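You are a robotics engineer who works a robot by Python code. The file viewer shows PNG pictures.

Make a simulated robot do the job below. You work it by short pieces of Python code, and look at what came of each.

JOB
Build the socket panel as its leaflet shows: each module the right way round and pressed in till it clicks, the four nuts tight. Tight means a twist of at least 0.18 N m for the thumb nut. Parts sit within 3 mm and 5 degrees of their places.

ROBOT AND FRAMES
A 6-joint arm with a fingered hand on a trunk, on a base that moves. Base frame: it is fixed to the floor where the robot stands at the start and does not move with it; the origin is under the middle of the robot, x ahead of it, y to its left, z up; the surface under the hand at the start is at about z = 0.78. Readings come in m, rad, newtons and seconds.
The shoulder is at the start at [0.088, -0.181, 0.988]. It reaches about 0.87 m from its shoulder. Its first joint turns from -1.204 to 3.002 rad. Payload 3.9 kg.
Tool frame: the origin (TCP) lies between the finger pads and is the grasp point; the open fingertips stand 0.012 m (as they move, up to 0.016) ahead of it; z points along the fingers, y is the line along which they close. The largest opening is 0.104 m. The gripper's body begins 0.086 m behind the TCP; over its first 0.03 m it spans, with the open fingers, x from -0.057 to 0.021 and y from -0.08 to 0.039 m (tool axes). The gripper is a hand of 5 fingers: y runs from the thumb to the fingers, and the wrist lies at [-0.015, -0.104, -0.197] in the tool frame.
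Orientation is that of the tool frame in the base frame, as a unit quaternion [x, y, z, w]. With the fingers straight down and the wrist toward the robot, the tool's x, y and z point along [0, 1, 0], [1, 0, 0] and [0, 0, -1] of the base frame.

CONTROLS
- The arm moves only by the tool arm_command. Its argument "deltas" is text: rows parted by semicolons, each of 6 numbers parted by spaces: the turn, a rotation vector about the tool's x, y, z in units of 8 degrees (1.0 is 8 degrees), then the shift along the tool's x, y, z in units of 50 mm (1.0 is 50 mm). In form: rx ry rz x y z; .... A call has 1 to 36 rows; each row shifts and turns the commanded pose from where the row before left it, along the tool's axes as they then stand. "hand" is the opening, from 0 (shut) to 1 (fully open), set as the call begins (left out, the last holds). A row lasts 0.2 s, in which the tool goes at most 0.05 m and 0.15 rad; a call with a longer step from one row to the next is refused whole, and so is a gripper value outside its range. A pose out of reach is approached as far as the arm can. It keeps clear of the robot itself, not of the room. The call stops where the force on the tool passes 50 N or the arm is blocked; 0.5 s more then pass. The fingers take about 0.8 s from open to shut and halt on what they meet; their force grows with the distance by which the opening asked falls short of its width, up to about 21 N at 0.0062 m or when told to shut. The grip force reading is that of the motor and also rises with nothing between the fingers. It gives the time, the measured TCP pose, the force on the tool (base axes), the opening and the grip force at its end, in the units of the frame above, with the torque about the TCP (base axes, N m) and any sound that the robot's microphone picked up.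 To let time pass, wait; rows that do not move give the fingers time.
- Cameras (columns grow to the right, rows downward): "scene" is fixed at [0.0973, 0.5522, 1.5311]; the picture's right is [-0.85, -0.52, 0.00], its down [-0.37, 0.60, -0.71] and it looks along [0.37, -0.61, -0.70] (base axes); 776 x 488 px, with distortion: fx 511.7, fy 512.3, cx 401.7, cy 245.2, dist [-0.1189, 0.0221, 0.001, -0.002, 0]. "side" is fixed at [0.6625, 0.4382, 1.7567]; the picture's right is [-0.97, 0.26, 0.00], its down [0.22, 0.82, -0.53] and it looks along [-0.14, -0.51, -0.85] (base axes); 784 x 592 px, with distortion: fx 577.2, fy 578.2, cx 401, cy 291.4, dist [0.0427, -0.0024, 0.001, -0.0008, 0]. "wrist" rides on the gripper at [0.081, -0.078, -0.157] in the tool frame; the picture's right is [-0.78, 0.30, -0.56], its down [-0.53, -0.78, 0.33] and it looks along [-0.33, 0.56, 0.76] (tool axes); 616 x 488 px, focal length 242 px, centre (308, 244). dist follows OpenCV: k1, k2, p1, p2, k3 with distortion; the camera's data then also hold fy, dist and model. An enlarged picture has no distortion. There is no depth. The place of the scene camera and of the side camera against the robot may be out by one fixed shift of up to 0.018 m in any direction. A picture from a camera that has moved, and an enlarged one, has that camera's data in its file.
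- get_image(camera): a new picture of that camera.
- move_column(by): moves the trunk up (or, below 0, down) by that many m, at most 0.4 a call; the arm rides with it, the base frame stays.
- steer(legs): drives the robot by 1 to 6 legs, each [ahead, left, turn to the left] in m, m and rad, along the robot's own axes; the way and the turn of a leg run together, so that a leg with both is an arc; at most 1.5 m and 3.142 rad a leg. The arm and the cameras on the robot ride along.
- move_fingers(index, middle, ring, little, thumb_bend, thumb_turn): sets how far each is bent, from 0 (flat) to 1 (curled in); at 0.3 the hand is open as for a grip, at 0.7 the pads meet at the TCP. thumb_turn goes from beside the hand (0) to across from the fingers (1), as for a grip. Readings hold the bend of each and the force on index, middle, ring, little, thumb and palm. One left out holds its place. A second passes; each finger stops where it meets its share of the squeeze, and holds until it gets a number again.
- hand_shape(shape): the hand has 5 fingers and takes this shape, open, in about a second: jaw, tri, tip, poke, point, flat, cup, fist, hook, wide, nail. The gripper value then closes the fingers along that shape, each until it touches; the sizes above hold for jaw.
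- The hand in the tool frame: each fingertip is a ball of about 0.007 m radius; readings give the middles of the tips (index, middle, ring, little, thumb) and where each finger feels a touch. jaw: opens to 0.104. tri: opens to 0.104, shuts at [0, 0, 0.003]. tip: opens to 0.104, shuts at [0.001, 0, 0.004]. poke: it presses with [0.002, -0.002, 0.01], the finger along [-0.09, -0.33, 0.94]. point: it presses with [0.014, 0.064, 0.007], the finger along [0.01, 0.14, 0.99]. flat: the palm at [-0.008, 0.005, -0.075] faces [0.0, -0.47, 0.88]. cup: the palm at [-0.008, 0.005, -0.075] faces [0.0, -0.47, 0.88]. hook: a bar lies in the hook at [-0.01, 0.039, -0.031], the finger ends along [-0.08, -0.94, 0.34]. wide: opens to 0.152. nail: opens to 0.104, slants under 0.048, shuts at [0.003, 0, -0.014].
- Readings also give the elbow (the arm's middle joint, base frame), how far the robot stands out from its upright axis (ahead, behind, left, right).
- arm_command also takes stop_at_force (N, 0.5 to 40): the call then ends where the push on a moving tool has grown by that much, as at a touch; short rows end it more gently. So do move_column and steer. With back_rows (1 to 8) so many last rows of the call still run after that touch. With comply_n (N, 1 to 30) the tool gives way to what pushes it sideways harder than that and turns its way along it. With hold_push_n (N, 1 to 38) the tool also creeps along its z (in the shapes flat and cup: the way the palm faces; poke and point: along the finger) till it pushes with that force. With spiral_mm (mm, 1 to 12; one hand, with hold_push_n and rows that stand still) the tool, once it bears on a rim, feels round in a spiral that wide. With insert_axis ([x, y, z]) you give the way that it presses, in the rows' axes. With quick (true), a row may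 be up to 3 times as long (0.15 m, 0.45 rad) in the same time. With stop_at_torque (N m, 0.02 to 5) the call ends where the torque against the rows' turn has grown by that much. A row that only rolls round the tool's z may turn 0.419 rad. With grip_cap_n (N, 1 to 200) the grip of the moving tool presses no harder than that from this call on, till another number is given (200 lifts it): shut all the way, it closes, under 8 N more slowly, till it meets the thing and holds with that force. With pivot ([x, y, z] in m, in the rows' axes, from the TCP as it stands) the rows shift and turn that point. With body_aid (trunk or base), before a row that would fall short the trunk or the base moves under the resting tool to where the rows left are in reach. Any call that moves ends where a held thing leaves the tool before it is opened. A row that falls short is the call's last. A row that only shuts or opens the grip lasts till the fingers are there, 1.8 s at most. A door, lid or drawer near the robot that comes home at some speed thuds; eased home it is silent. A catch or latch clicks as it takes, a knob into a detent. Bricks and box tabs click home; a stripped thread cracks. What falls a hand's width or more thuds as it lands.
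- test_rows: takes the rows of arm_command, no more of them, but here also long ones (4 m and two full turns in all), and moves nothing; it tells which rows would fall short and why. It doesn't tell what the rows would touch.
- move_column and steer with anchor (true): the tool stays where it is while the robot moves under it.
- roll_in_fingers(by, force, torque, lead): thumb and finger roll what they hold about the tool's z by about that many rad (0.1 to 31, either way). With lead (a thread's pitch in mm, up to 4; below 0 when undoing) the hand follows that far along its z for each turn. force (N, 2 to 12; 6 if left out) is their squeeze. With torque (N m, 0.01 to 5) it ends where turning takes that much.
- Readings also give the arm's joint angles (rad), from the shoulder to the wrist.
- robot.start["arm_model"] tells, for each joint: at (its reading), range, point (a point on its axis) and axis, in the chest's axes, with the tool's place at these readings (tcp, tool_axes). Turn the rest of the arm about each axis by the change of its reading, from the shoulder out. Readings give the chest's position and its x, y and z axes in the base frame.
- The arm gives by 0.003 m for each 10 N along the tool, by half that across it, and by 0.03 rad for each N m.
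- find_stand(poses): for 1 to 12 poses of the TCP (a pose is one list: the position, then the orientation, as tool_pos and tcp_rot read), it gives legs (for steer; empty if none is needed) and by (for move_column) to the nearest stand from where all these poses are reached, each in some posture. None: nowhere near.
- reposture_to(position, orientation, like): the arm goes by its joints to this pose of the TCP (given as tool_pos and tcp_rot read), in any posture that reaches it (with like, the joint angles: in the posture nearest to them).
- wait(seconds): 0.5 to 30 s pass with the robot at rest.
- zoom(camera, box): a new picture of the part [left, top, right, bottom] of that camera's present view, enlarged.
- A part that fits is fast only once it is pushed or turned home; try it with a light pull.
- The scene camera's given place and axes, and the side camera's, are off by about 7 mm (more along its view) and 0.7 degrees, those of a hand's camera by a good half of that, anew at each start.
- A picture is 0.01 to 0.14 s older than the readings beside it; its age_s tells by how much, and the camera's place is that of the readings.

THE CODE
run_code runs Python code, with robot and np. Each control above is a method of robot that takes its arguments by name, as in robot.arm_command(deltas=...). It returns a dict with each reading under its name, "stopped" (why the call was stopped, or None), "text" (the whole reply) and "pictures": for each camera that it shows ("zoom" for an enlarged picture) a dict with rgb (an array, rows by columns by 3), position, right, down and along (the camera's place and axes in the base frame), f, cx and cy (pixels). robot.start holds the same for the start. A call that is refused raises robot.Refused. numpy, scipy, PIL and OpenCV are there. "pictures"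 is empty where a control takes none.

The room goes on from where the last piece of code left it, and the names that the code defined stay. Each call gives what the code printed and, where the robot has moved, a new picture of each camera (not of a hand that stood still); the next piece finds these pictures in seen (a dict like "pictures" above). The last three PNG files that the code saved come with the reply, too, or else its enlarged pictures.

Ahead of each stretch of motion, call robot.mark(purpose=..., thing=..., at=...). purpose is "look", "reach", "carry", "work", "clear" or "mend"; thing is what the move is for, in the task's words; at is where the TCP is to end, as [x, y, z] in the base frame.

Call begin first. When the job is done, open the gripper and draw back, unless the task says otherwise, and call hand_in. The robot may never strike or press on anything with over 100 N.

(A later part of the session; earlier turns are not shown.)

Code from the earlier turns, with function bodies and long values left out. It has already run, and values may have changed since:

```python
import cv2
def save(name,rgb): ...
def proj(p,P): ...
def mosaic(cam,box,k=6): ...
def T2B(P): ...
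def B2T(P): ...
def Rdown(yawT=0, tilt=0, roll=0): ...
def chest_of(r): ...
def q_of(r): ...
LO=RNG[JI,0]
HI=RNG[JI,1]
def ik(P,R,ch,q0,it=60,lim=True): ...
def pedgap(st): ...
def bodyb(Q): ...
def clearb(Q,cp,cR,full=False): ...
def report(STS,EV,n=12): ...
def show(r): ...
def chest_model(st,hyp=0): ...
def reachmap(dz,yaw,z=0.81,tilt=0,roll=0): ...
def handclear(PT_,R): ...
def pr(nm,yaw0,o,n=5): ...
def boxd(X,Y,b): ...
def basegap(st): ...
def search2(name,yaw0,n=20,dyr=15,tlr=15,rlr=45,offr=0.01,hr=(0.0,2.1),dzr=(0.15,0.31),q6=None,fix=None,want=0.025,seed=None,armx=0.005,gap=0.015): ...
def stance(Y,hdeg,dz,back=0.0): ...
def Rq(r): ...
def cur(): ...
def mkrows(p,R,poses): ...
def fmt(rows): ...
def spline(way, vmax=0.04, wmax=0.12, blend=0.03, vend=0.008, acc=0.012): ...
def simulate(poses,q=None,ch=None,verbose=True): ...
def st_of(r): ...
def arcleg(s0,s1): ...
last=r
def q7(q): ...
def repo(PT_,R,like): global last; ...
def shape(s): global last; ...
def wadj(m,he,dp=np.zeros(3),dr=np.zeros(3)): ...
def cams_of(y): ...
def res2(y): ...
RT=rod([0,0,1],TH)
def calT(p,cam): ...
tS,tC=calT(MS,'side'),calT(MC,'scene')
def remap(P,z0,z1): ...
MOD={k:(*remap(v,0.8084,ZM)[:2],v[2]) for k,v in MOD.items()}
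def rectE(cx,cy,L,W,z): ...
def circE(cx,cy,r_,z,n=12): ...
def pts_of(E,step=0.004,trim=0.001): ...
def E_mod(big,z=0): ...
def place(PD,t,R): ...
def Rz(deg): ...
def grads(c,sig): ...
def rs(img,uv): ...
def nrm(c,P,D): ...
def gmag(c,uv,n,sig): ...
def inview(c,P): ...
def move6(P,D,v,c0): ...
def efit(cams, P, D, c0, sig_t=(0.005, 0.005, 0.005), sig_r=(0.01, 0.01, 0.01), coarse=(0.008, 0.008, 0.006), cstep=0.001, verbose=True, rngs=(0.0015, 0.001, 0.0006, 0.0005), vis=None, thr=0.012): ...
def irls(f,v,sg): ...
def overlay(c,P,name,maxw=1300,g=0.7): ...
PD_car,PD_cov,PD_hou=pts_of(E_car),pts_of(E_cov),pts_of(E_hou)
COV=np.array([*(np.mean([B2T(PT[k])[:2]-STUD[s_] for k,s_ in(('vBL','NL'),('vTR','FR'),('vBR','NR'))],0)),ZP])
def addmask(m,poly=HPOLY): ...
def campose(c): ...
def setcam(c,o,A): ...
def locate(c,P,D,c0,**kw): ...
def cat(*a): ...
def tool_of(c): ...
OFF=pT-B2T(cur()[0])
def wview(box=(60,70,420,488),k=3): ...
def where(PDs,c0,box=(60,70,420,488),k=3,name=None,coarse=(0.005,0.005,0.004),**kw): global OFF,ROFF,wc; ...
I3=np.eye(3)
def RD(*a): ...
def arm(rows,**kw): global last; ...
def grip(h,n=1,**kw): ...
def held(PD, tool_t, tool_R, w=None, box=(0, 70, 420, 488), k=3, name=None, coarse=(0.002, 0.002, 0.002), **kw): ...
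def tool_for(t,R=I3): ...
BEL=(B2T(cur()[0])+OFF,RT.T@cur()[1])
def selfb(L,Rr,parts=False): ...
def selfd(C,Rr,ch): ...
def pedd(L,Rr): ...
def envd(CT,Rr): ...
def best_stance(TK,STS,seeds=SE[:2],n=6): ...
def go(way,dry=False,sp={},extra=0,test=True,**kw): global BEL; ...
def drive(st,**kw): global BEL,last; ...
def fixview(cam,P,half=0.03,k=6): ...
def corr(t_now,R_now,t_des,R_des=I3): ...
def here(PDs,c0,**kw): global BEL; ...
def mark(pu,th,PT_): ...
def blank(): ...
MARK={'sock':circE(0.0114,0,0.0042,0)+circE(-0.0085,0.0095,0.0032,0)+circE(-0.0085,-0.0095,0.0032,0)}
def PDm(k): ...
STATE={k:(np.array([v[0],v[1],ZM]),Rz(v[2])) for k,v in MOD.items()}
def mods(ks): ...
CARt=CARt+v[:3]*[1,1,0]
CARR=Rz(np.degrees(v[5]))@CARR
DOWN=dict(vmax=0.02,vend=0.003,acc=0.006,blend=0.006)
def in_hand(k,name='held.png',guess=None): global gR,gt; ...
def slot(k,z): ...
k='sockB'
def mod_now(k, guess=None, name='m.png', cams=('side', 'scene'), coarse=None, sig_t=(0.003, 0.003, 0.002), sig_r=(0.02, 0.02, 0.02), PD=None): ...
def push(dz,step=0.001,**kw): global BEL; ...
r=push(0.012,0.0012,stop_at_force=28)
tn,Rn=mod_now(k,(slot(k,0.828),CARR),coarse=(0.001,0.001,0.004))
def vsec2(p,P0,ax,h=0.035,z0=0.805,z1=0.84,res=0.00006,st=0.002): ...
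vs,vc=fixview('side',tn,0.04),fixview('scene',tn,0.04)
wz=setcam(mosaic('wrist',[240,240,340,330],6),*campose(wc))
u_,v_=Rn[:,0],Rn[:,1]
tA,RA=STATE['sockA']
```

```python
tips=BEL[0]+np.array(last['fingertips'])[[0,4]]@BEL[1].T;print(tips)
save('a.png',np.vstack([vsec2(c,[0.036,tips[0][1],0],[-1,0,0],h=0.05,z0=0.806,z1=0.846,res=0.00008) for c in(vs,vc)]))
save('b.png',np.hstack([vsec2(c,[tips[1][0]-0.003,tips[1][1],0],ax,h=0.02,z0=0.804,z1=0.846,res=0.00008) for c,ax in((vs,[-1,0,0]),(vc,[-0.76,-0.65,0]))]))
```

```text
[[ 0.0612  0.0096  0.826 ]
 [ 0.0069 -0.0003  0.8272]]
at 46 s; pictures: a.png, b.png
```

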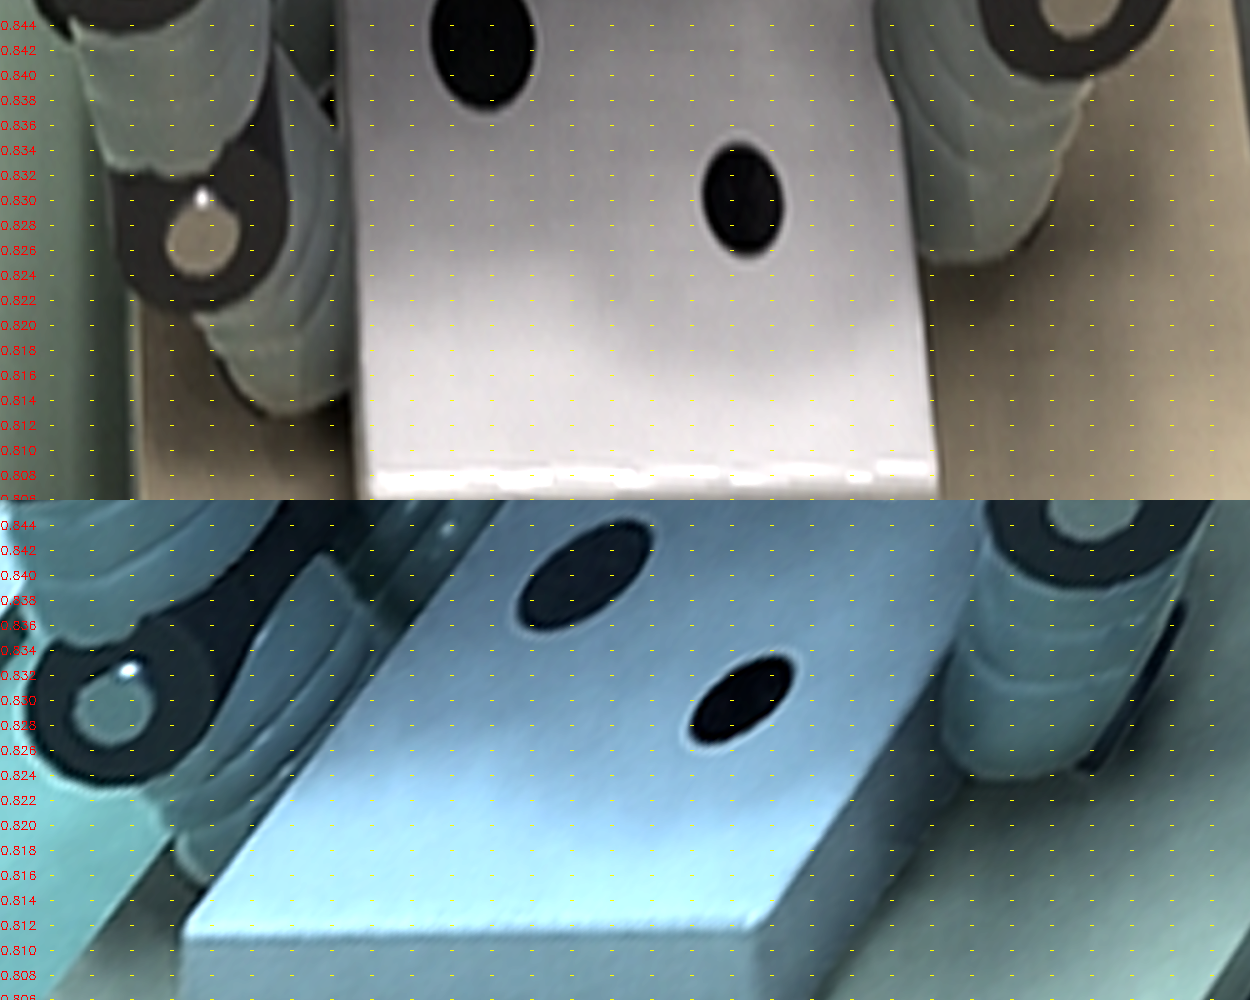

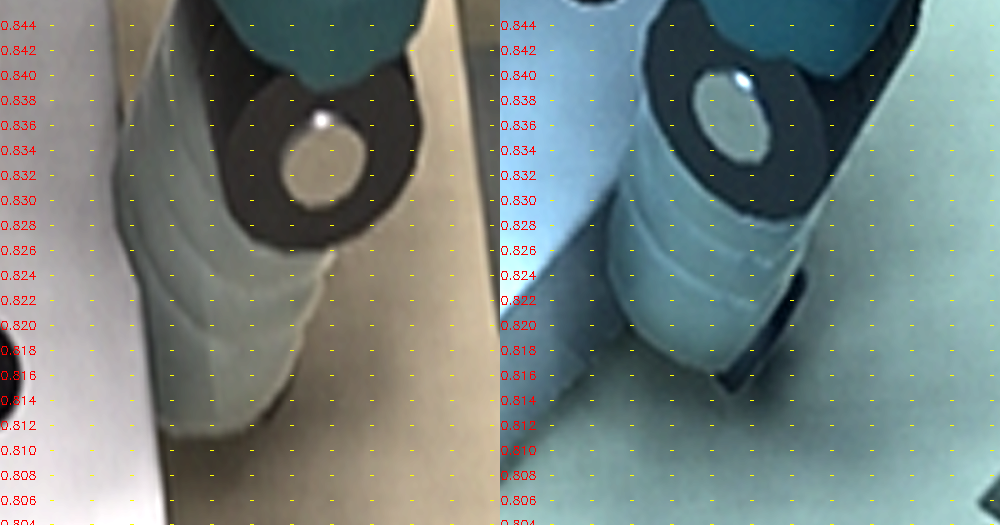

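```python
def up(dz,n=2,**kw):
    global BEL
    d=BEL[1].T@np.array([0,0,dz/n])/0.05;r=arm([np.r_[0,0,0,d]]*n,**kw);BEL=(BEL[0]+[0,0,dz],BEL[1]);return r
b0=BEL;up(0.0115,2);BEL=b0
grip(0.5)
top=slot(k,0.8295)
go([(top+[0,0,0.019],RT.T@Rdown(0.3))],sp=dict(vmax=0.012,vend=0.006,acc=0.01))
grip(0.1)
r=push(0.014,0.001,stop_at_force=22);print(r['text'])
here([place(PD_car,CARt,CARR)],CARt,box=(60,130,460,488))
tn,Rn=mod_now(k,(slot(k,0.828),CARR),coarse=(0.001,0.001,0.003))
```

```text
t 46.2 stop None T [0.0368 0.0007 0.8307] F [0.0, -0.5, 4.0] M [-0.02, -0.01, -0.02] w 0.037 ff [12.5, 11.3, 0.0, 0.0, 21.7, 0.1]
   touch : [[0.0079, 0.0219, 0.005], [-0.0105, 0.0209, 0.0041], None, None, [0.0001, -0.0236, 0.0027]]
t 47.9 stop None T [ 0.0351 -0.0007  0.8309] F [-1.6, 0.2, 0.2] M [0.0, -0.01, -0.01] w 0.0524 ff [0.0, 0.0, 0.0, 0.0, 0.1, 0.0]
   mean force : [0.25, 0.08, -0.14]
   tips [[0.0078, 0.0325, 0.0038], [-0.0086, 0.0337, 0.0041], [-0.0002, -0.0351, 0.0031]] gripF 0.1
rows 2 ikerr 0.0000 clear board/wedge/wall/table [0.085 0.108 0.382 0.083] self 0.107 jmargin 0.31 maxdq 0.04 |q6|min 1.63 qend [-0.67  0.54  2.2  -0.2  -1.66  1.88]
t 48.8 stop None T [ 0.0352 -0.0017  0.8486] F [0.4, 0.9, -0.4] M [0.0, -0.01, 0.0] w 0.0524 ff [0.0, 0.0, 0.0, 0.1, 0.1, 0.1]
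   read-bel mm [-1.5 -1.6 -1. ] deg [-0.2   0.3  -0.26]
t 50.9 stop None T [ 0.0356 -0.0013  0.8478] F [-0.3, -0.5, 0.0] M [-0.02, 0.01, 0.01] w 0.0102 ff [0.0, 0.1, 0.1, 0.0, 0.0, 0.1]
   mean force : [-0.09, 0.04, -0.15]
   tips [[0.0086, 0.0118, 0.0034], [-0.0093, 0.012, 0.0033], [0.0003, -0.0132, 0.003]] gripF 0.0
t 54.1 stop None T [ 0.036  -0.0002  0.8438] F [-1.6, -3.1, 19.1] M [0.09, 0.18, -0.01] w 0.0108 ff [2.8, 0.1, 0.0, 0.0, 17.3, 0.0]
   touch : [[0.0049, 0.014, 0.0121], None, None, None, [0.0025, -0.0156, 0.0118]]
   heard : snap
time_s: 54.1
tool_pos: [0.4549, -0.1957, 0.8438]
tcp_rot: [0.786, 0.618, 0.0, -0.003]
wrist_force: [-1.6, -3.1, 19.1]
torque: [0.09, 0.18, -0.01]
width: 0.0108
finger_force: 0.1
shape: tri
bend: [0.66, 0.66, 0.95, 0.96, 0.66, 1.0]
finger forces: [2.8, 0.1, 0.0, 0.0, 17.3, 0.0]
fingertips: [[0.0086, 0.0118, 0.0034], [-0.0093, 0.012, 0.0033], [-0.0244, -0.0074, -0.0567], [-0.0368, -0.0081, -0.0616], [-0.001, -0.0121, 0.0035]]
touch: [[0.0049, 0.014, 0.0121], -, -, -, [0.0025, -0.0156, 0.0118]]
joint angles: [-0.672, 0.531, 0.0, 2.19, -0.202, -1.648, 1.885]
elbow: [0.3052, -0.4891, 1.072]
joints allow a turn about the tool's z of: [0.524, -0.698]
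trunk travel left (down, up): [-0.413, 0.044]
robot x, y, heading: [0.0023, -0.2674, 1.327]
stands out: [0.284, 0.316, 0.284, 0.477]
chest position: [-0.0052, -0.296, 1.3109]
chest axes: [[0.2356, 0.9719, -0.0036], [-0.9719, 0.2356, 0.0011], [0.0019, 0.0033, 1.0]]
heard: snap
efit shift mm [ 0.44  0.35 -0.67] turn deg [-0.01  0.05 -0.12] n [428] of [443] med res mm 0.076
tool [0.0353 0.0013 0.8429] off mm [-0.7  1.5 -0.9] rot vs down [0.28 0.18 0.31] roff [ 0.07 -0.09  0.27]
efit shift mm [-0.15 -0.11  0.18] turn deg [-0.05  0.51  0.37] n [110, 117, 103] of [126, 126, 109] med res mm 0.137
module [ 0.0358 -0.0003  0.8282] off slot mm [-0.15 -0.11] deg [-0.05  0.51  0.37]
at 54 s; pictures: scene, wrist, side, m.png
```

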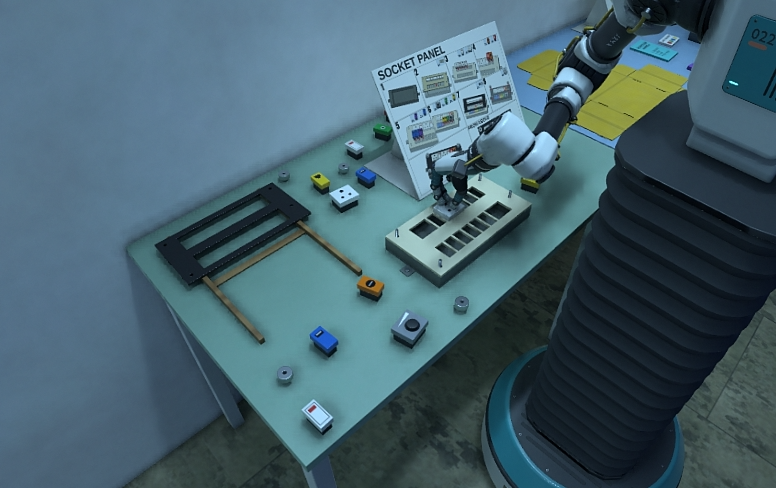

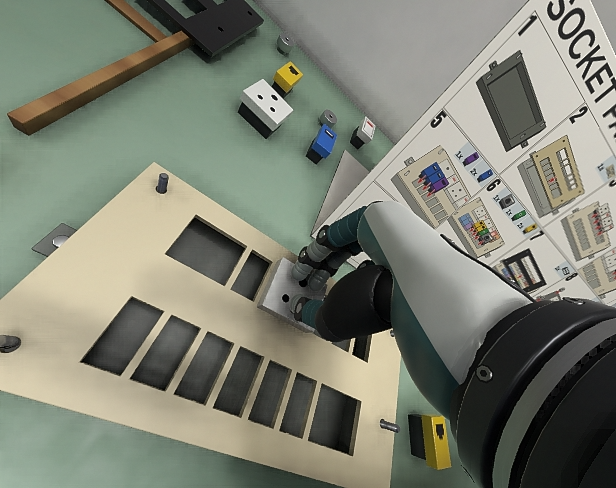

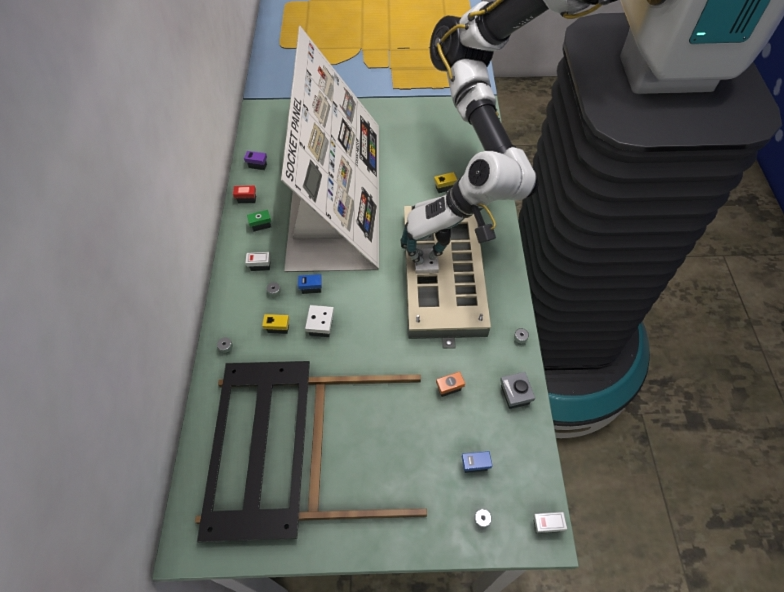

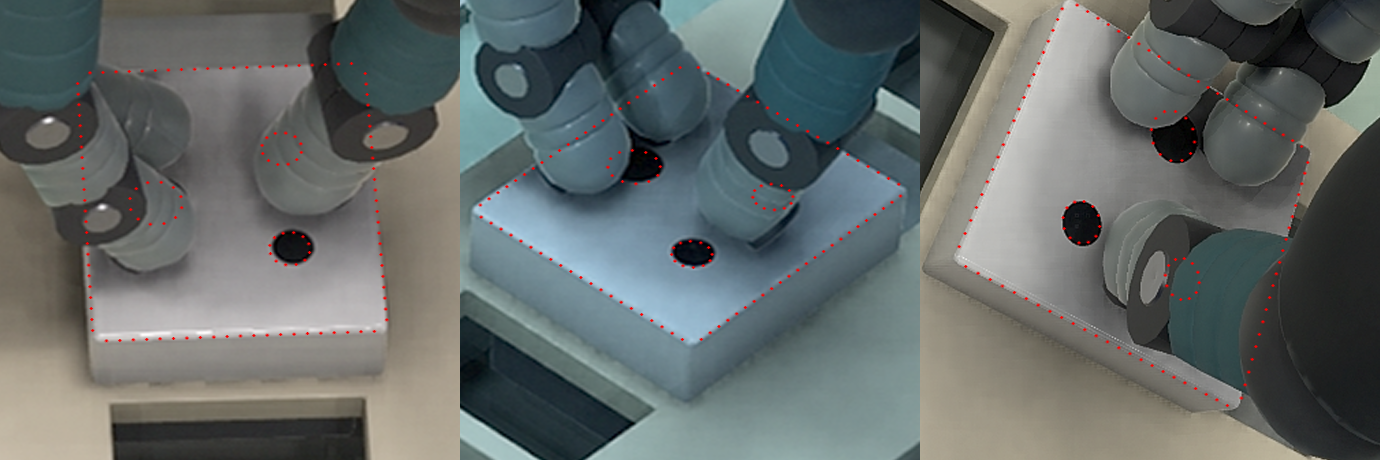

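```python
ZS=0.8276;ZM=0.8105
STATE={k_:(np.r_[v_[0][:2],ZM],v_[1]) for k_,v_ in STATE.items()}
MARK['sock']=circE(0.0115,0,0.0042,0.0004)+circE(-0.0085,0.0095,0.0032,0.0004)+circE(-0.0085,-0.0095,0.0032,0.0004)
STATE[k]=(slot(k,ZS),CARR);DONE=['sockB']
BEL=(np.r_[BEL[0][:2]+[0.0005,-0.0005],0.8345],BEL[1])
mark('clear','socket module',(0.036,0,0.86))
up(0.022,2)
k='sockA';m=MOD[k];mark('reach','socket module',(m[0],m[1],0.814))
go([((0.11,0.085,0.875),RD(-3)),((m[0],m[1],0.86),RD(m[2])),((m[0],m[1],0.838),RD(m[2]))],hand=0.6,sp=dict(vend=0.005))
def world(skip=()): return [place(PD_car,CARt,CARR)]+([place(PD_cov,COV,I3)] if COV is not None else [])+mods([q for q in STATE if q not in skip])
here(world(['red','purple','green']),STATE[k][0],box=(60,20,460,488),name='ov.png')
```

```text
t 55.0 stop None T [ 0.0359 -0.0025  0.8565] F [0.1, -0.2, -0.1] M [0.02, 0.02, 0.01] w 0.0111 ff [0.0, 0.1, 0.0, 0.1, 0.0, 0.1]
rows 10 ikerr 0.0000 clear board/wedge/wall/table [0.048 0.114 0.177 0.081] self 0.120 jmargin 0.30 maxdq 0.12 |q6|min 1.40 qend [-0.19  0.85  1.49  0.21 -1.4   1.76]
t 57.5 stop None T [0.2399 0.1161 0.8371] F [0.9, 0.9, 0.8] M [-0.02, -0.03, 0.0] w 0.0613 ff [0.1, 0.0, 0.0, 0.0, 0.0, 0.0]
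   read-bel mm [-1.1  0.9 -1.8] deg [-0.65 -0.04  0.03]
efit shift mm [-0.02 -0.21  0.68] turn deg [-0.02  0.23  0.09] n [380] of [380] med res mm 0.097
tool [0.2409 0.1156 0.837 ] off mm [ 1.  -0.4 -0.1] rot vs down [-0.66 -0.22 -6.88] roff [-0.02 -0.14 -0.1 ]
at 58 s; pictures: scene, wrist, side, ov.png
```

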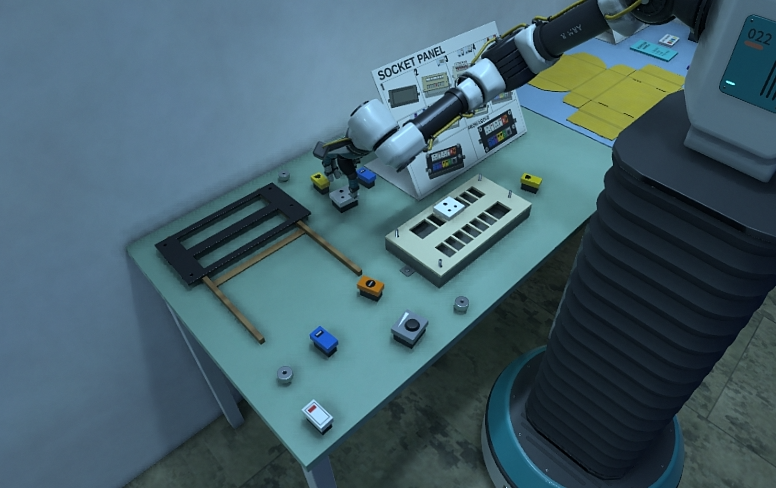

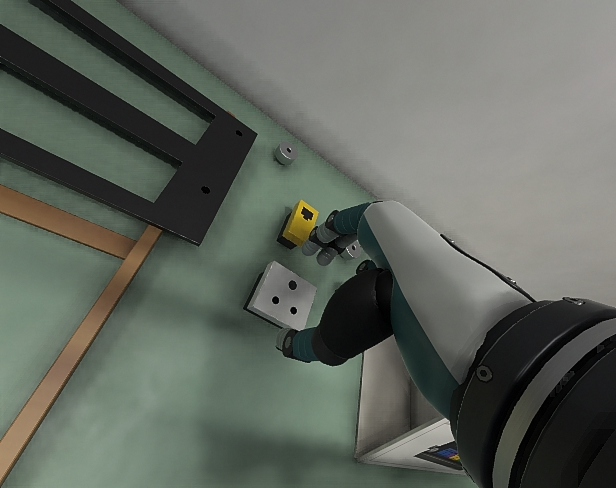

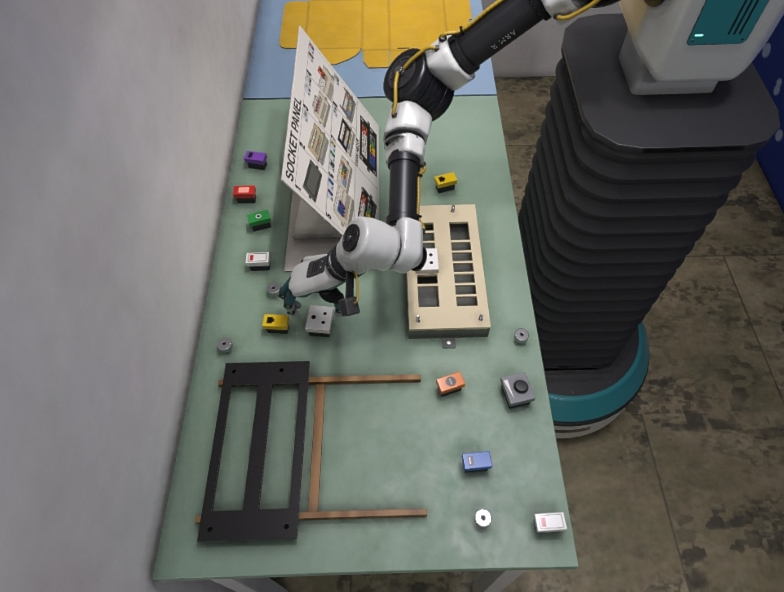

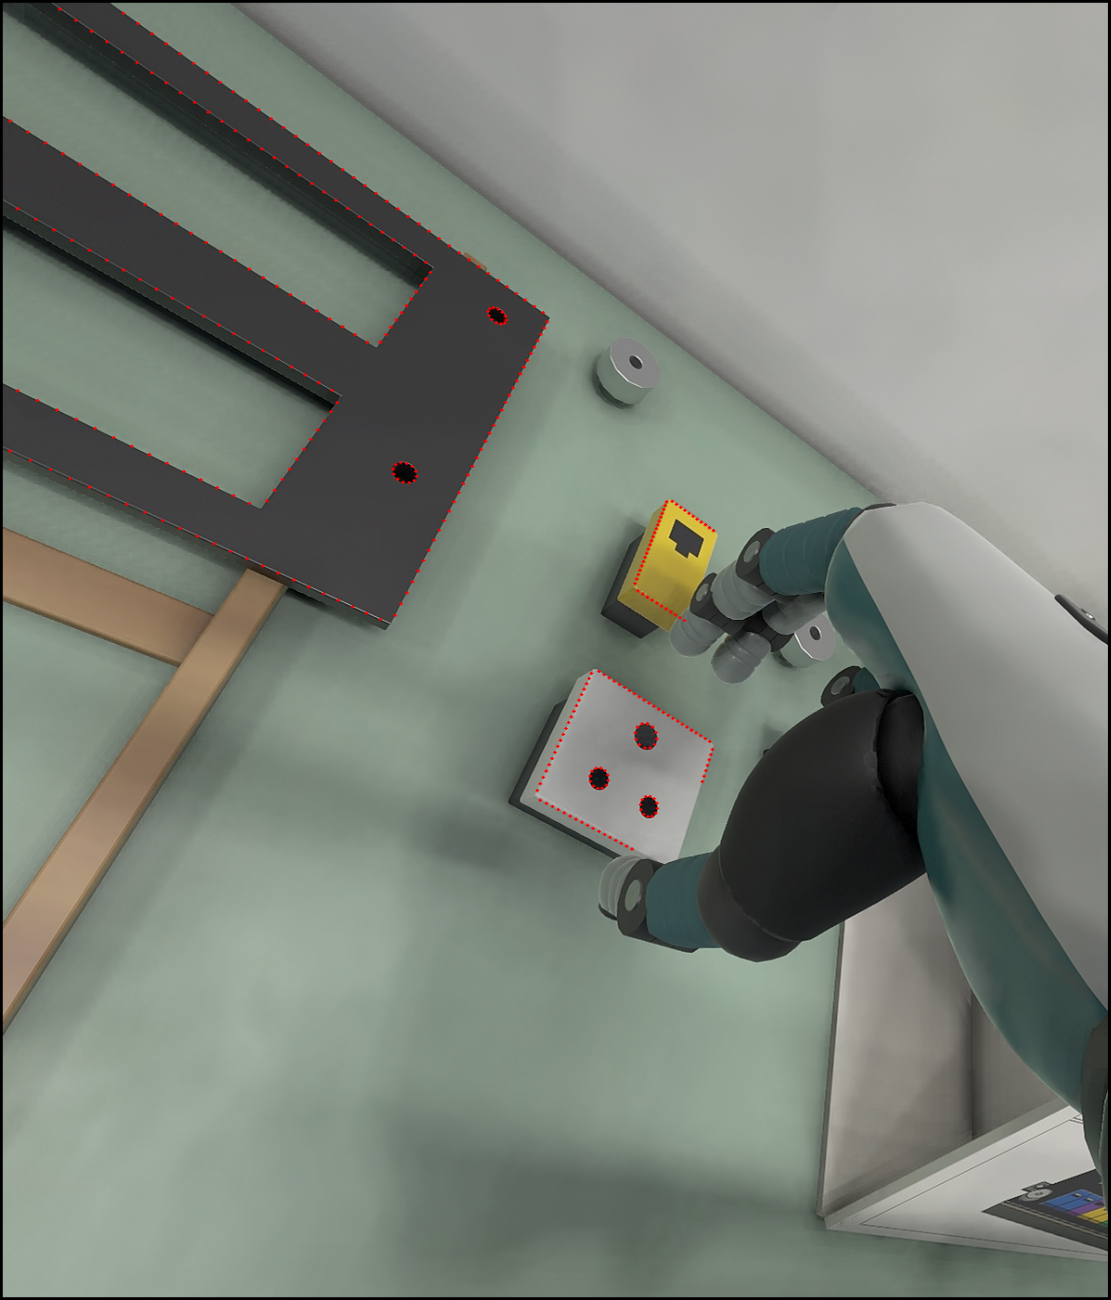

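```python
GZ=0.003
def take(k,R=None,dz=GZ,du=(0,0),**kw):
    t_,R_=STATE[k];R=R_@RD() if R is None else R;p=t_+R_@[du[0],du[1],dz]
    go([(p+[0,0,0.012],R),(p,R)],sp=DOWN);grip(0.0,**kw);in_hand(k)
def hover(k,via=(),zc=0.872,zh=0.8478,name='module',lift=0.055):
    mark('carry',name,slot(k,ZS+GZ))
    go([(BEL[0]+[0,0,lift],BEL[1])]+list(via)+[tool_for(slot(k,zc),CARR),tool_for(slot(k,zh),CARR)],sp=dict(vmax=0.035,vend=0.004,acc=0.008,blend=0.02))
def measure(k,cams=('side','scene'),**kw):
    global tn,Rn
    here([place(PD_car,CARt,CARR)]+mods(DONE),CARt,box=(60,130,460,488));tn,Rn=mod_now(k,cams=cams,**kw);return tn,Rn
INS=dict(vmax=0.004,wmax=0.03,vend=0.002,acc=0.004,blend=0.0)
take(k);hover(k,name='socket module',zc=0.868);measure(k)
```

```text
rows 3 ikerr 0.0000 clear board/wedge/wall/table [0.069 0.141 0.177 0.057] self 0.183 jmargin 0.62 maxdq 0.03 |q6|min 1.35 qend [-0.14  0.78  1.4   0.14 -1.35  1.73]
t 59.3 stop None T [0.2393 0.1136 0.8126] F [-0.2, 0.6, -0.4] M [-0.01, -0.01, 0.0] w 0.0613 ff [0.1, 0.0, 0.1, 0.0, 0.1, 0.0]
   read-bel mm [-0.  -3.4 -1. ] deg [ 0.    0.   -0.13]
t 61.1 stop None T [0.2394 0.1137 0.8126] F [-0.2, 0.2, 0.8] M [0.01, 0.02, 0.01] w 0.0382 ff [10.7, 9.7, 0.1, 0.1, 20.4, 0.1]
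   mean force : [0.1, 0.1, 0.09]
   touch : [[0.0079, 0.022, 0.0031], [-0.0093, 0.0218, 0.0031], None, None, [-0.0007, -0.0236, 0.0027]]
   tips [[0.0081, 0.0268, 0.0038], [-0.0094, 0.0271, 0.0026], [0.0, -0.0276, 0.0027]] gripF 20.5
efit shift mm [ 0.63  0.4  -0.6 ] turn deg [ 0.35 -0.39  0.9 ] n [95] of [101] med res mm 0.109
in hand [0.0006 0.0004 0.0024] [-0.39  0.35 -0.9 ]
rows 12 ikerr 0.0000 clear board/wedge/wall/table [0.052 0.136 0.177 0.07 ] self 0.106 jmargin 0.24 maxdq 0.12 |q6|min 1.38 qend [-0.37  0.4   2.04 -0.28 -1.72  1.66]
t 64.0 stop None T [0.0351 0.0745 0.85  ] F [0.8, -0.2, -1.3] M [0.0, 0.03, 0.01] w 0.0365 ff [10.0, 10.0, 0.1, 0.0, 19.9, 0.0]
   touch : [[0.0081, 0.0216, 0.0037], [-0.0084, 0.022, 0.0048], None, None, [0.001, -0.023, 0.0035]]
   read-bel mm [ 1.  -3.  -0.3] deg [ 0.38  0.04 -0.18]
efit shift mm [-0.15  0.52 -0.53] turn deg [ 0.05  0.04 -0.15] n [418] of [452] med res mm 0.047
tool [0.0351 0.0758 0.8506] off mm [-0.   1.3  0.6] rot vs down [ 0.76 -0.29  1.12] roff [-0.01  0.02  0.09]
efit shift mm [-0.16 -0.12 -0.65] turn deg [ 1.35 -0.32  0.42] n [124, 120, 95] of [126, 126, 102] med res mm 0.123
module [0.0353 0.0763 0.8476] off slot mm [-0.19 -1.42] deg [ 1.72 -0.25  0.34]
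at 64 s; pictures: scene, wrist, side, held.png, m.png
```

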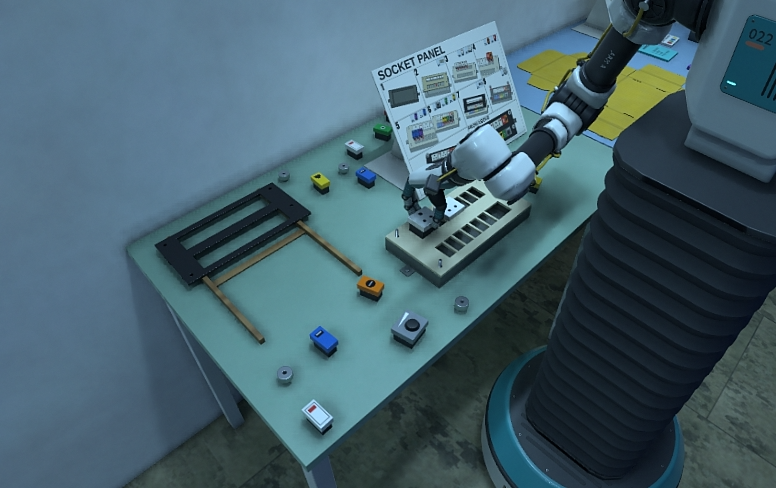

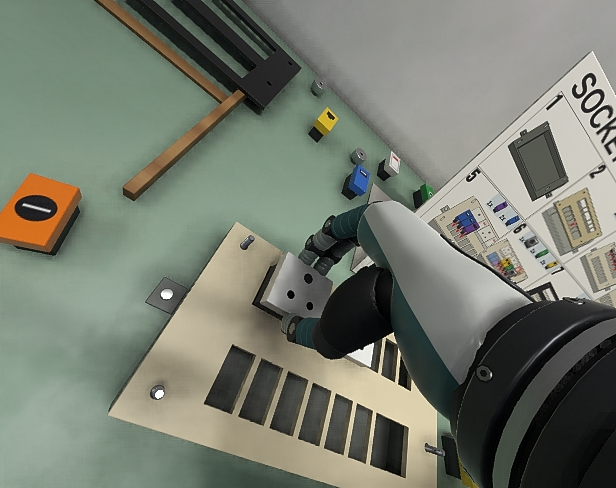

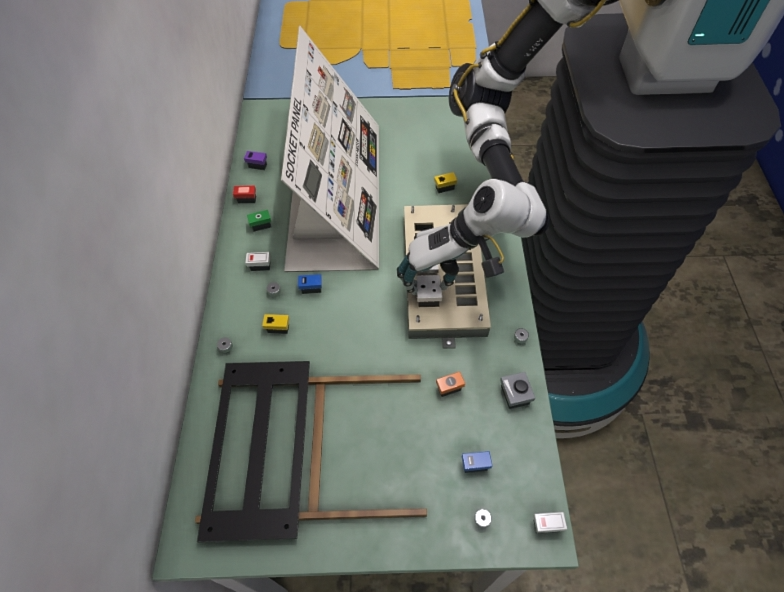

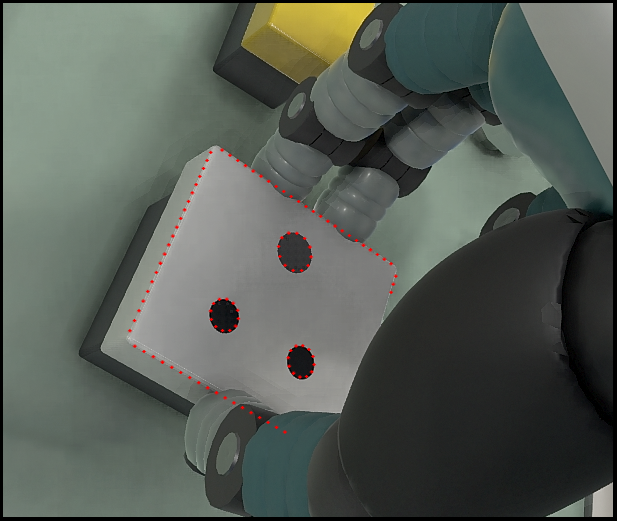

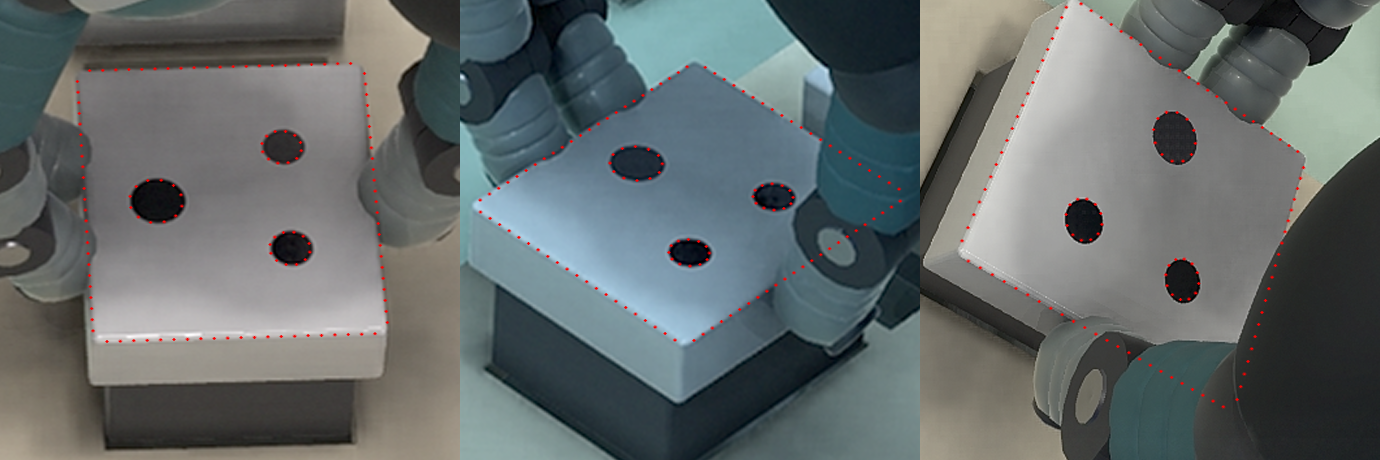

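```python
def insert(k,name='module',z1=0.8325,zc=0.8458):
    mark('work',name,slot(k,ZS+GZ))
    r=go([corr(tn,Rn,slot(k,zc),CARR),corr(tn,Rn,slot(k,z1),CARR)],sp=INS,stop_at_force=4);return r
def press(dz=0.012,F=18):
    r=push(dz,0.0015,stop_at_force=F);return r.get('heard')
r=insert(k,'socket module')
if r['stopped'] is None: print(press())
b0=BEL;measure(k,guess=(slot(k,0.828),CARR),coarse=(0.001,0.001,0.003));print(b0[0])
```

```text
rows 5 ikerr 0.0000 clear board/wedge/wall/table [0.097 0.155 0.383 0.079] self 0.101 jmargin 0.27 maxdq 0.01 |q6|min 1.70 qend [-0.35  0.39  1.99 -0.28 -1.7   1.65]
t 65.4 stop None T [0.0354 0.0775 0.8369] F [-1.1, 0.2, 0.0] M [0.0, -0.02, -0.05] w 0.0365 ff [9.8, 10.6, 0.0, 0.0, 20.8, 0.1]
   touch : [[0.0084, 0.0223, 0.0047], [-0.0088, 0.0213, 0.0042], None, None, [-0.0013, -0.022, 0.0032]]
   read-bel mm [0.1 1.4 2. ] deg [-0.28  0.12 -0.42]
t 67.3 stop None T [0.0356 0.0777 0.8309] F [-1.5, -2.3, 13.1] M [0.0, 0.02, -0.07] w 0.0365 ff [10.3, 11.0, 0.0, 0.0, 22.9, 0.0]
   touch : [[0.0084, 0.0217, 0.004], [-0.0091, 0.0216, 0.0035], None, None, [-0.0013, -0.0238, 0.0028]]
   heard : snap
snap
efit shift mm [-0.36  0.26 -0.04] turn deg [ 0.13  0.15 -0.22] n [382] of [408] med res mm 0.071
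tool [0.0353 0.0777 0.8302] off mm [-0.3 -0.1 -0.7] rot vs down [-0.98 -0.21  0.67] roff [-0.08 -0.18  0.38]
efit shift mm [-0.07 -0.15  0.4 ] turn deg [-0.12  0.4   0.84] n [119, 115, 96] of [126, 126, 101] med res mm 0.135
module [0.0354 0.0776 0.8284] off slot mm [-0.07 -0.15] deg [-0.12  0.4   0.84]
[0.0353 0.0773 0.8236]
at 67 s; pictures: scene, wrist, side, m.png
```

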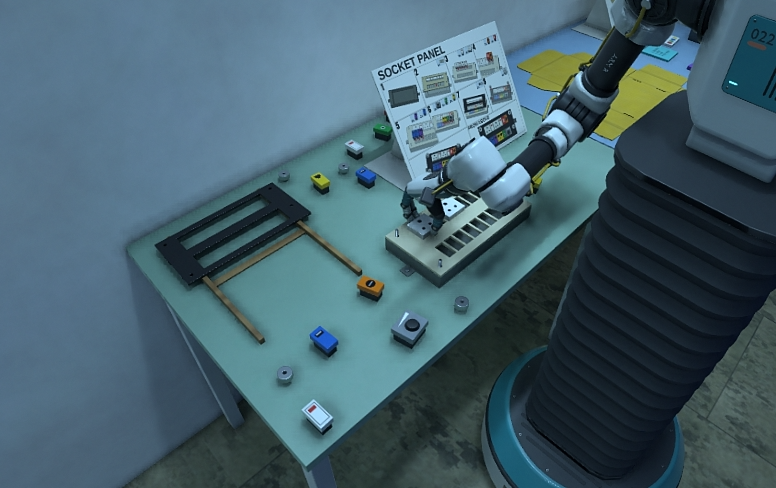

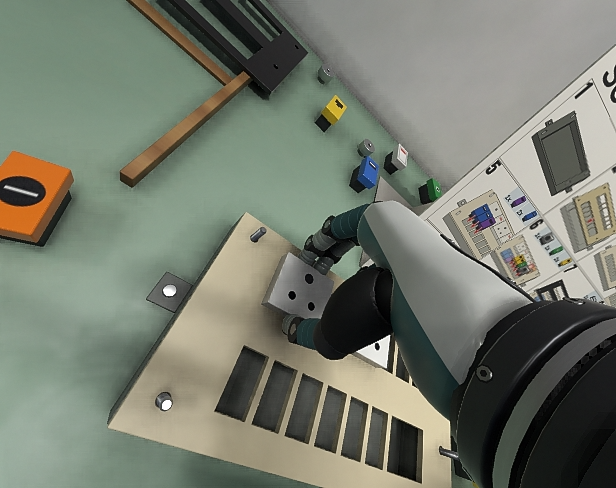

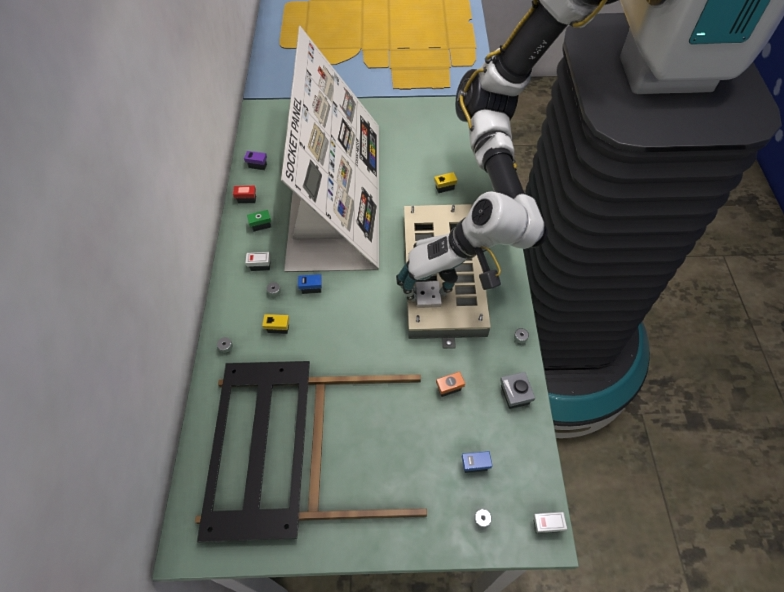

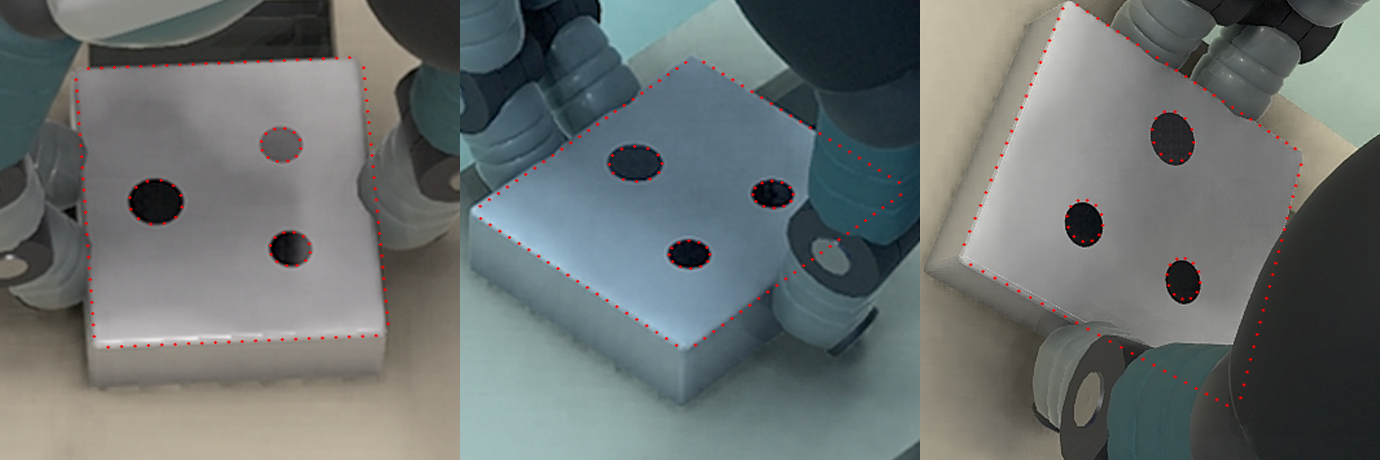

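```python
ZS=0.828
STATE[k]=(slot(k,ZS),CARR);DONE.append(k);CMDZ=b0[0][2]
ch=chest_of(last);m=MOD['sw2']
for dy in(0,-5,-10):
  for tl in(0,4):
    s_=''
    for rl in(-20,-25,-30,-35,-40,-45):
        q,e=ik(T2B((m[0],m[1],0.813)),Rdown(m[2]+dy,tl,rl),ch,np.array([0.1,0.85,1.0,0.2,-1.2,1.7]));E=clearb(q[None],*ch,True)[:,0];q2,e2=ik(T2B((0.036,-0.039,0.86)),Rdown(dy,tl,rl),ch,q_of(last))
        s_+=' | %d: e%.3f cl %.3f(%d) jm %.2f / e%.3f jm %.2f sf %.2f'%(rl,e,E.min(),E.min(0).argmin(),np.minimum(q-LO,HI-q).min(),e2,np.minimum(q2-LO,HI-q2).min(),selfb(*bodyb(q2[None]))[0])
    print(dy,tl,s_.replace(' | ','\n   '))
```

```text
0 0 
   -20: e0.000 cl -0.014(18) jm 0.89 / e0.000 jm 0.01 sf 0.12
   -25: e0.000 cl -0.006(15) jm 0.83 / e0.018 jm 0.00 sf 0.12
   -30: e0.000 cl 0.005(15) jm 0.76 / e0.037 jm 0.00 sf 0.11
   -35: e0.000 cl 0.019(15) jm 0.60 / e0.052 jm 0.00 sf 0.10
   -40: e0.000 cl 0.034(15) jm 0.36 / e0.064 jm 0.00 sf 0.09
   -45: e0.019 cl 0.029(27) jm 0.40 / e0.072 jm 0.00 sf 0.09
0 4 
   -20: e0.000 cl -0.015(15) jm 0.89 / e0.000 jm 0.02 sf 0.13
   -25: e0.000 cl -0.005(15) jm 0.83 / e0.019 jm 0.00 sf 0.14
   -30: e0.000 cl 0.009(15) jm 0.70 / e0.041 jm 0.00 sf 0.13
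   -35: e0.000 cl 0.024(15) jm 0.52 / e0.059 jm 0.00 sf 0.12
   -40: e0.001 cl 0.038(27) jm 0.09 / e0.071 jm 0.00 sf 0.11
   -45: e0.025 cl 0.026(27) jm 0.40 / e0.080 jm 0.00 sf 0.10
-5 0 
   -20: e0.000 cl -0.010(15) jm 0.84 / e0.015 jm 0.00 sf 0.13
   -25: e0.000 cl 0.001(15) jm 0.79 / e0.038 jm 0.00 sf 0.12
   -30: e0.000 cl 0.016(15) jm 0.63 / e0.057 jm 0.00 sf 0.11
   -35: e0.000 cl 0.032(15) jm 0.39 / e0.073 jm 0.00 sf 0.11
   -40: e0.013 cl 0.047(34) jm 0.00 / e0.085 jm 0.00 sf 0.10
   -45: e0.035 cl 0.028(27) jm 0.42 / e0.094 jm 0.00 sf 0.09
-5 4 
   -20: e0.000 cl -0.011(15) jm 0.84 / e0.008 jm 0.00 sf 0.13
   -25: e0.000 cl 0.003(15) jm 0.73 / e0.035 jm 0.00 sf 0.14
   -30: e0.000 cl 0.019(15) jm 0.55 / e0.059 jm 0.00 sf 0.13
   -35: e0.001 cl 0.040(15) jm 0.12 / e0.078 jm 0.00 sf 0.12
   -40: e0.024 cl 0.033(27) jm 0.49 / e0.092 jm 0.00 sf 0.11
   -45: e0.040 cl 0.028(27) jm 0.46 / e0.101 jm 0.00 sf 0.10
-10 0 
   -20: e0.000 cl -0.005(15) jm 0.79 / e0.033 jm 0.00 sf 0.14
   -25: e0.000 cl 0.010(15) jm 0.68 / e0.057 jm 0.00 sf 0.13
   -30: e0.000 cl 0.028(15) jm 0.45 / e0.077 jm 0.00 sf 0.12
   -35: e0.014 cl 0.039(27) jm 0.44 / e0.094 jm 0.00 sf 0.11
   -40: e0.036 cl 0.033(27) jm 0.41 / e0.107 jm 0.00 sf 0.10
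   -45: e0.051 cl 0.029(27) jm 0.40 / e0.116 jm 0.00 sf 0.10
-10 4 
   -20: e0.000 cl -0.005(15) jm 0.78 / e0.022 jm 0.00 sf 0.14
   -25: e0.000 cl 0.013(15) jm 0.61 / e0.050 jm 0.00 sf 0.15
   -30: e0.000 cl 0.033(15) jm 0.28 / e0.076 jm 0.00 sf 0.14
   -35: e0.026 cl 0.037(27) jm 0.40 / e0.096 jm 0.00 sf 0.13
   -40: e0.042 cl 0.032(27) jm 0.42 / e0.112 jm 0.00 sf 0.12
   -45: e0.056 cl 0.028(27) jm 0.41 / e0.122 jm 0.00 sf 0.11
at 67 s; pictures: none, as the robot has not moved
```

```python
STS=[(X,Y,np.radians(h),dz) for X in np.arange(-0.46,-0.35,0.025) for Y in np.arange(-0.33,0.45,0.03) for h in(15,30,45,60,70,80,90,100) for dz in(0.299,)]
STS=[s for s in STS if pedgap(s).min()>0.022 and basegap(s).min()>0.015];print(len(STS))
m=MOD['sw2']
for rl,tl in((-33,0),(-30,4)):
  for ys in(0.039,-0.039):
    print(rl,tl,ys)
    best_stance({'pick':((m[0],m[1],0.813),Rdown(m[2],tl,rl)),'slot':((0.036,ys,0.83),Rdown(0,tl,rl)),'up':((0.036,ys,0.865),Rdown(0,tl,rl))},STS,n=3)
print('slot only')
for ys in(0.039,-0.039):
    best_stance({'slot':((0.036,ys,0.83),Rdown(0,0,-35)),'up':((0.036,ys,0.865),Rdown(0,0,-35))},[s for s in STS if s[1]<0.0 and s[2]>1.1],n=3)
```

```text
732
-33 0 0.039
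[-0.41   0.18   0.785  0.299] 0.055 {'pick': 0.055, 'slot': 0.058, 'up': 0.058}
[-0.41   0.21   0.785  0.299] 0.054 {'pick': 0.055, 'slot': 0.071, 'up': 0.054}
[-0.41   0.24   0.785  0.299] 0.049 {'pick': 0.054, 'slot': 0.068, 'up': 0.049}
-33 0 -0.039
[-0.41   0.15   0.785  0.299] 0.051 {'pick': 0.052, 'slot': 0.069, 'up': 0.051}
[-0.41   0.18   0.785  0.299] 0.048 {'pick': 0.055, 'slot': 0.062, 'up': 0.048}
[-0.41   0.12   0.785  0.299] 0.042 {'pick': 0.042, 'slot': 0.073, 'up': 0.056}
-30 4 0.039
[-0.41   0.21   0.785  0.299] 0.04 {'pick': 0.04, 'slot': 0.065, 'up': 0.047}
[-0.41   0.18   0.785  0.299] 0.04 {'pick': 0.04, 'slot': 0.066, 'up': 0.05}
[-0.41   0.15   0.785  0.299] 0.04 {'pick': 0.04, 'slot': 0.045, 'up': 0.05}
-30 4 -0.039
[-0.41   0.18   0.785  0.299] 0.04 {'pick': 0.04, 'slot': 0.057, 'up': 0.041}
[-0.41   0.15   0.785  0.299] 0.04 {'pick': 0.04, 'slot': 0.063, 'up': 0.045}
[-0.435  0.09   1.047  0.299] 0.037 {'pick': 0.04, 'slot': 0.053, 'up': 0.037}
slot only
[-0.46  -0.3    1.222  0.299] 0.041 {'slot': 0.051, 'up': 0.041}
[-0.41  -0.33   1.222  0.299] 0.037 {'slot': 0.038, 'up': 0.037}
[-0.435 -0.3    1.222  0.299] 0.035 {'slot': 0.045, 'up': 0.035}
[-0.46  -0.33   1.222  0.299] 0.031 {'slot': 0.043, 'up': 0.031}
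[-0.46  -0.3    1.222  0.299] 0.026 {'slot': 0.038, 'up': 0.026}
[-0.435 -0.33   1.222  0.299] 0.026 {'slot': 0.036, 'up': 0.026}
at 67 s; pictures: none, as the robot has not moved
```

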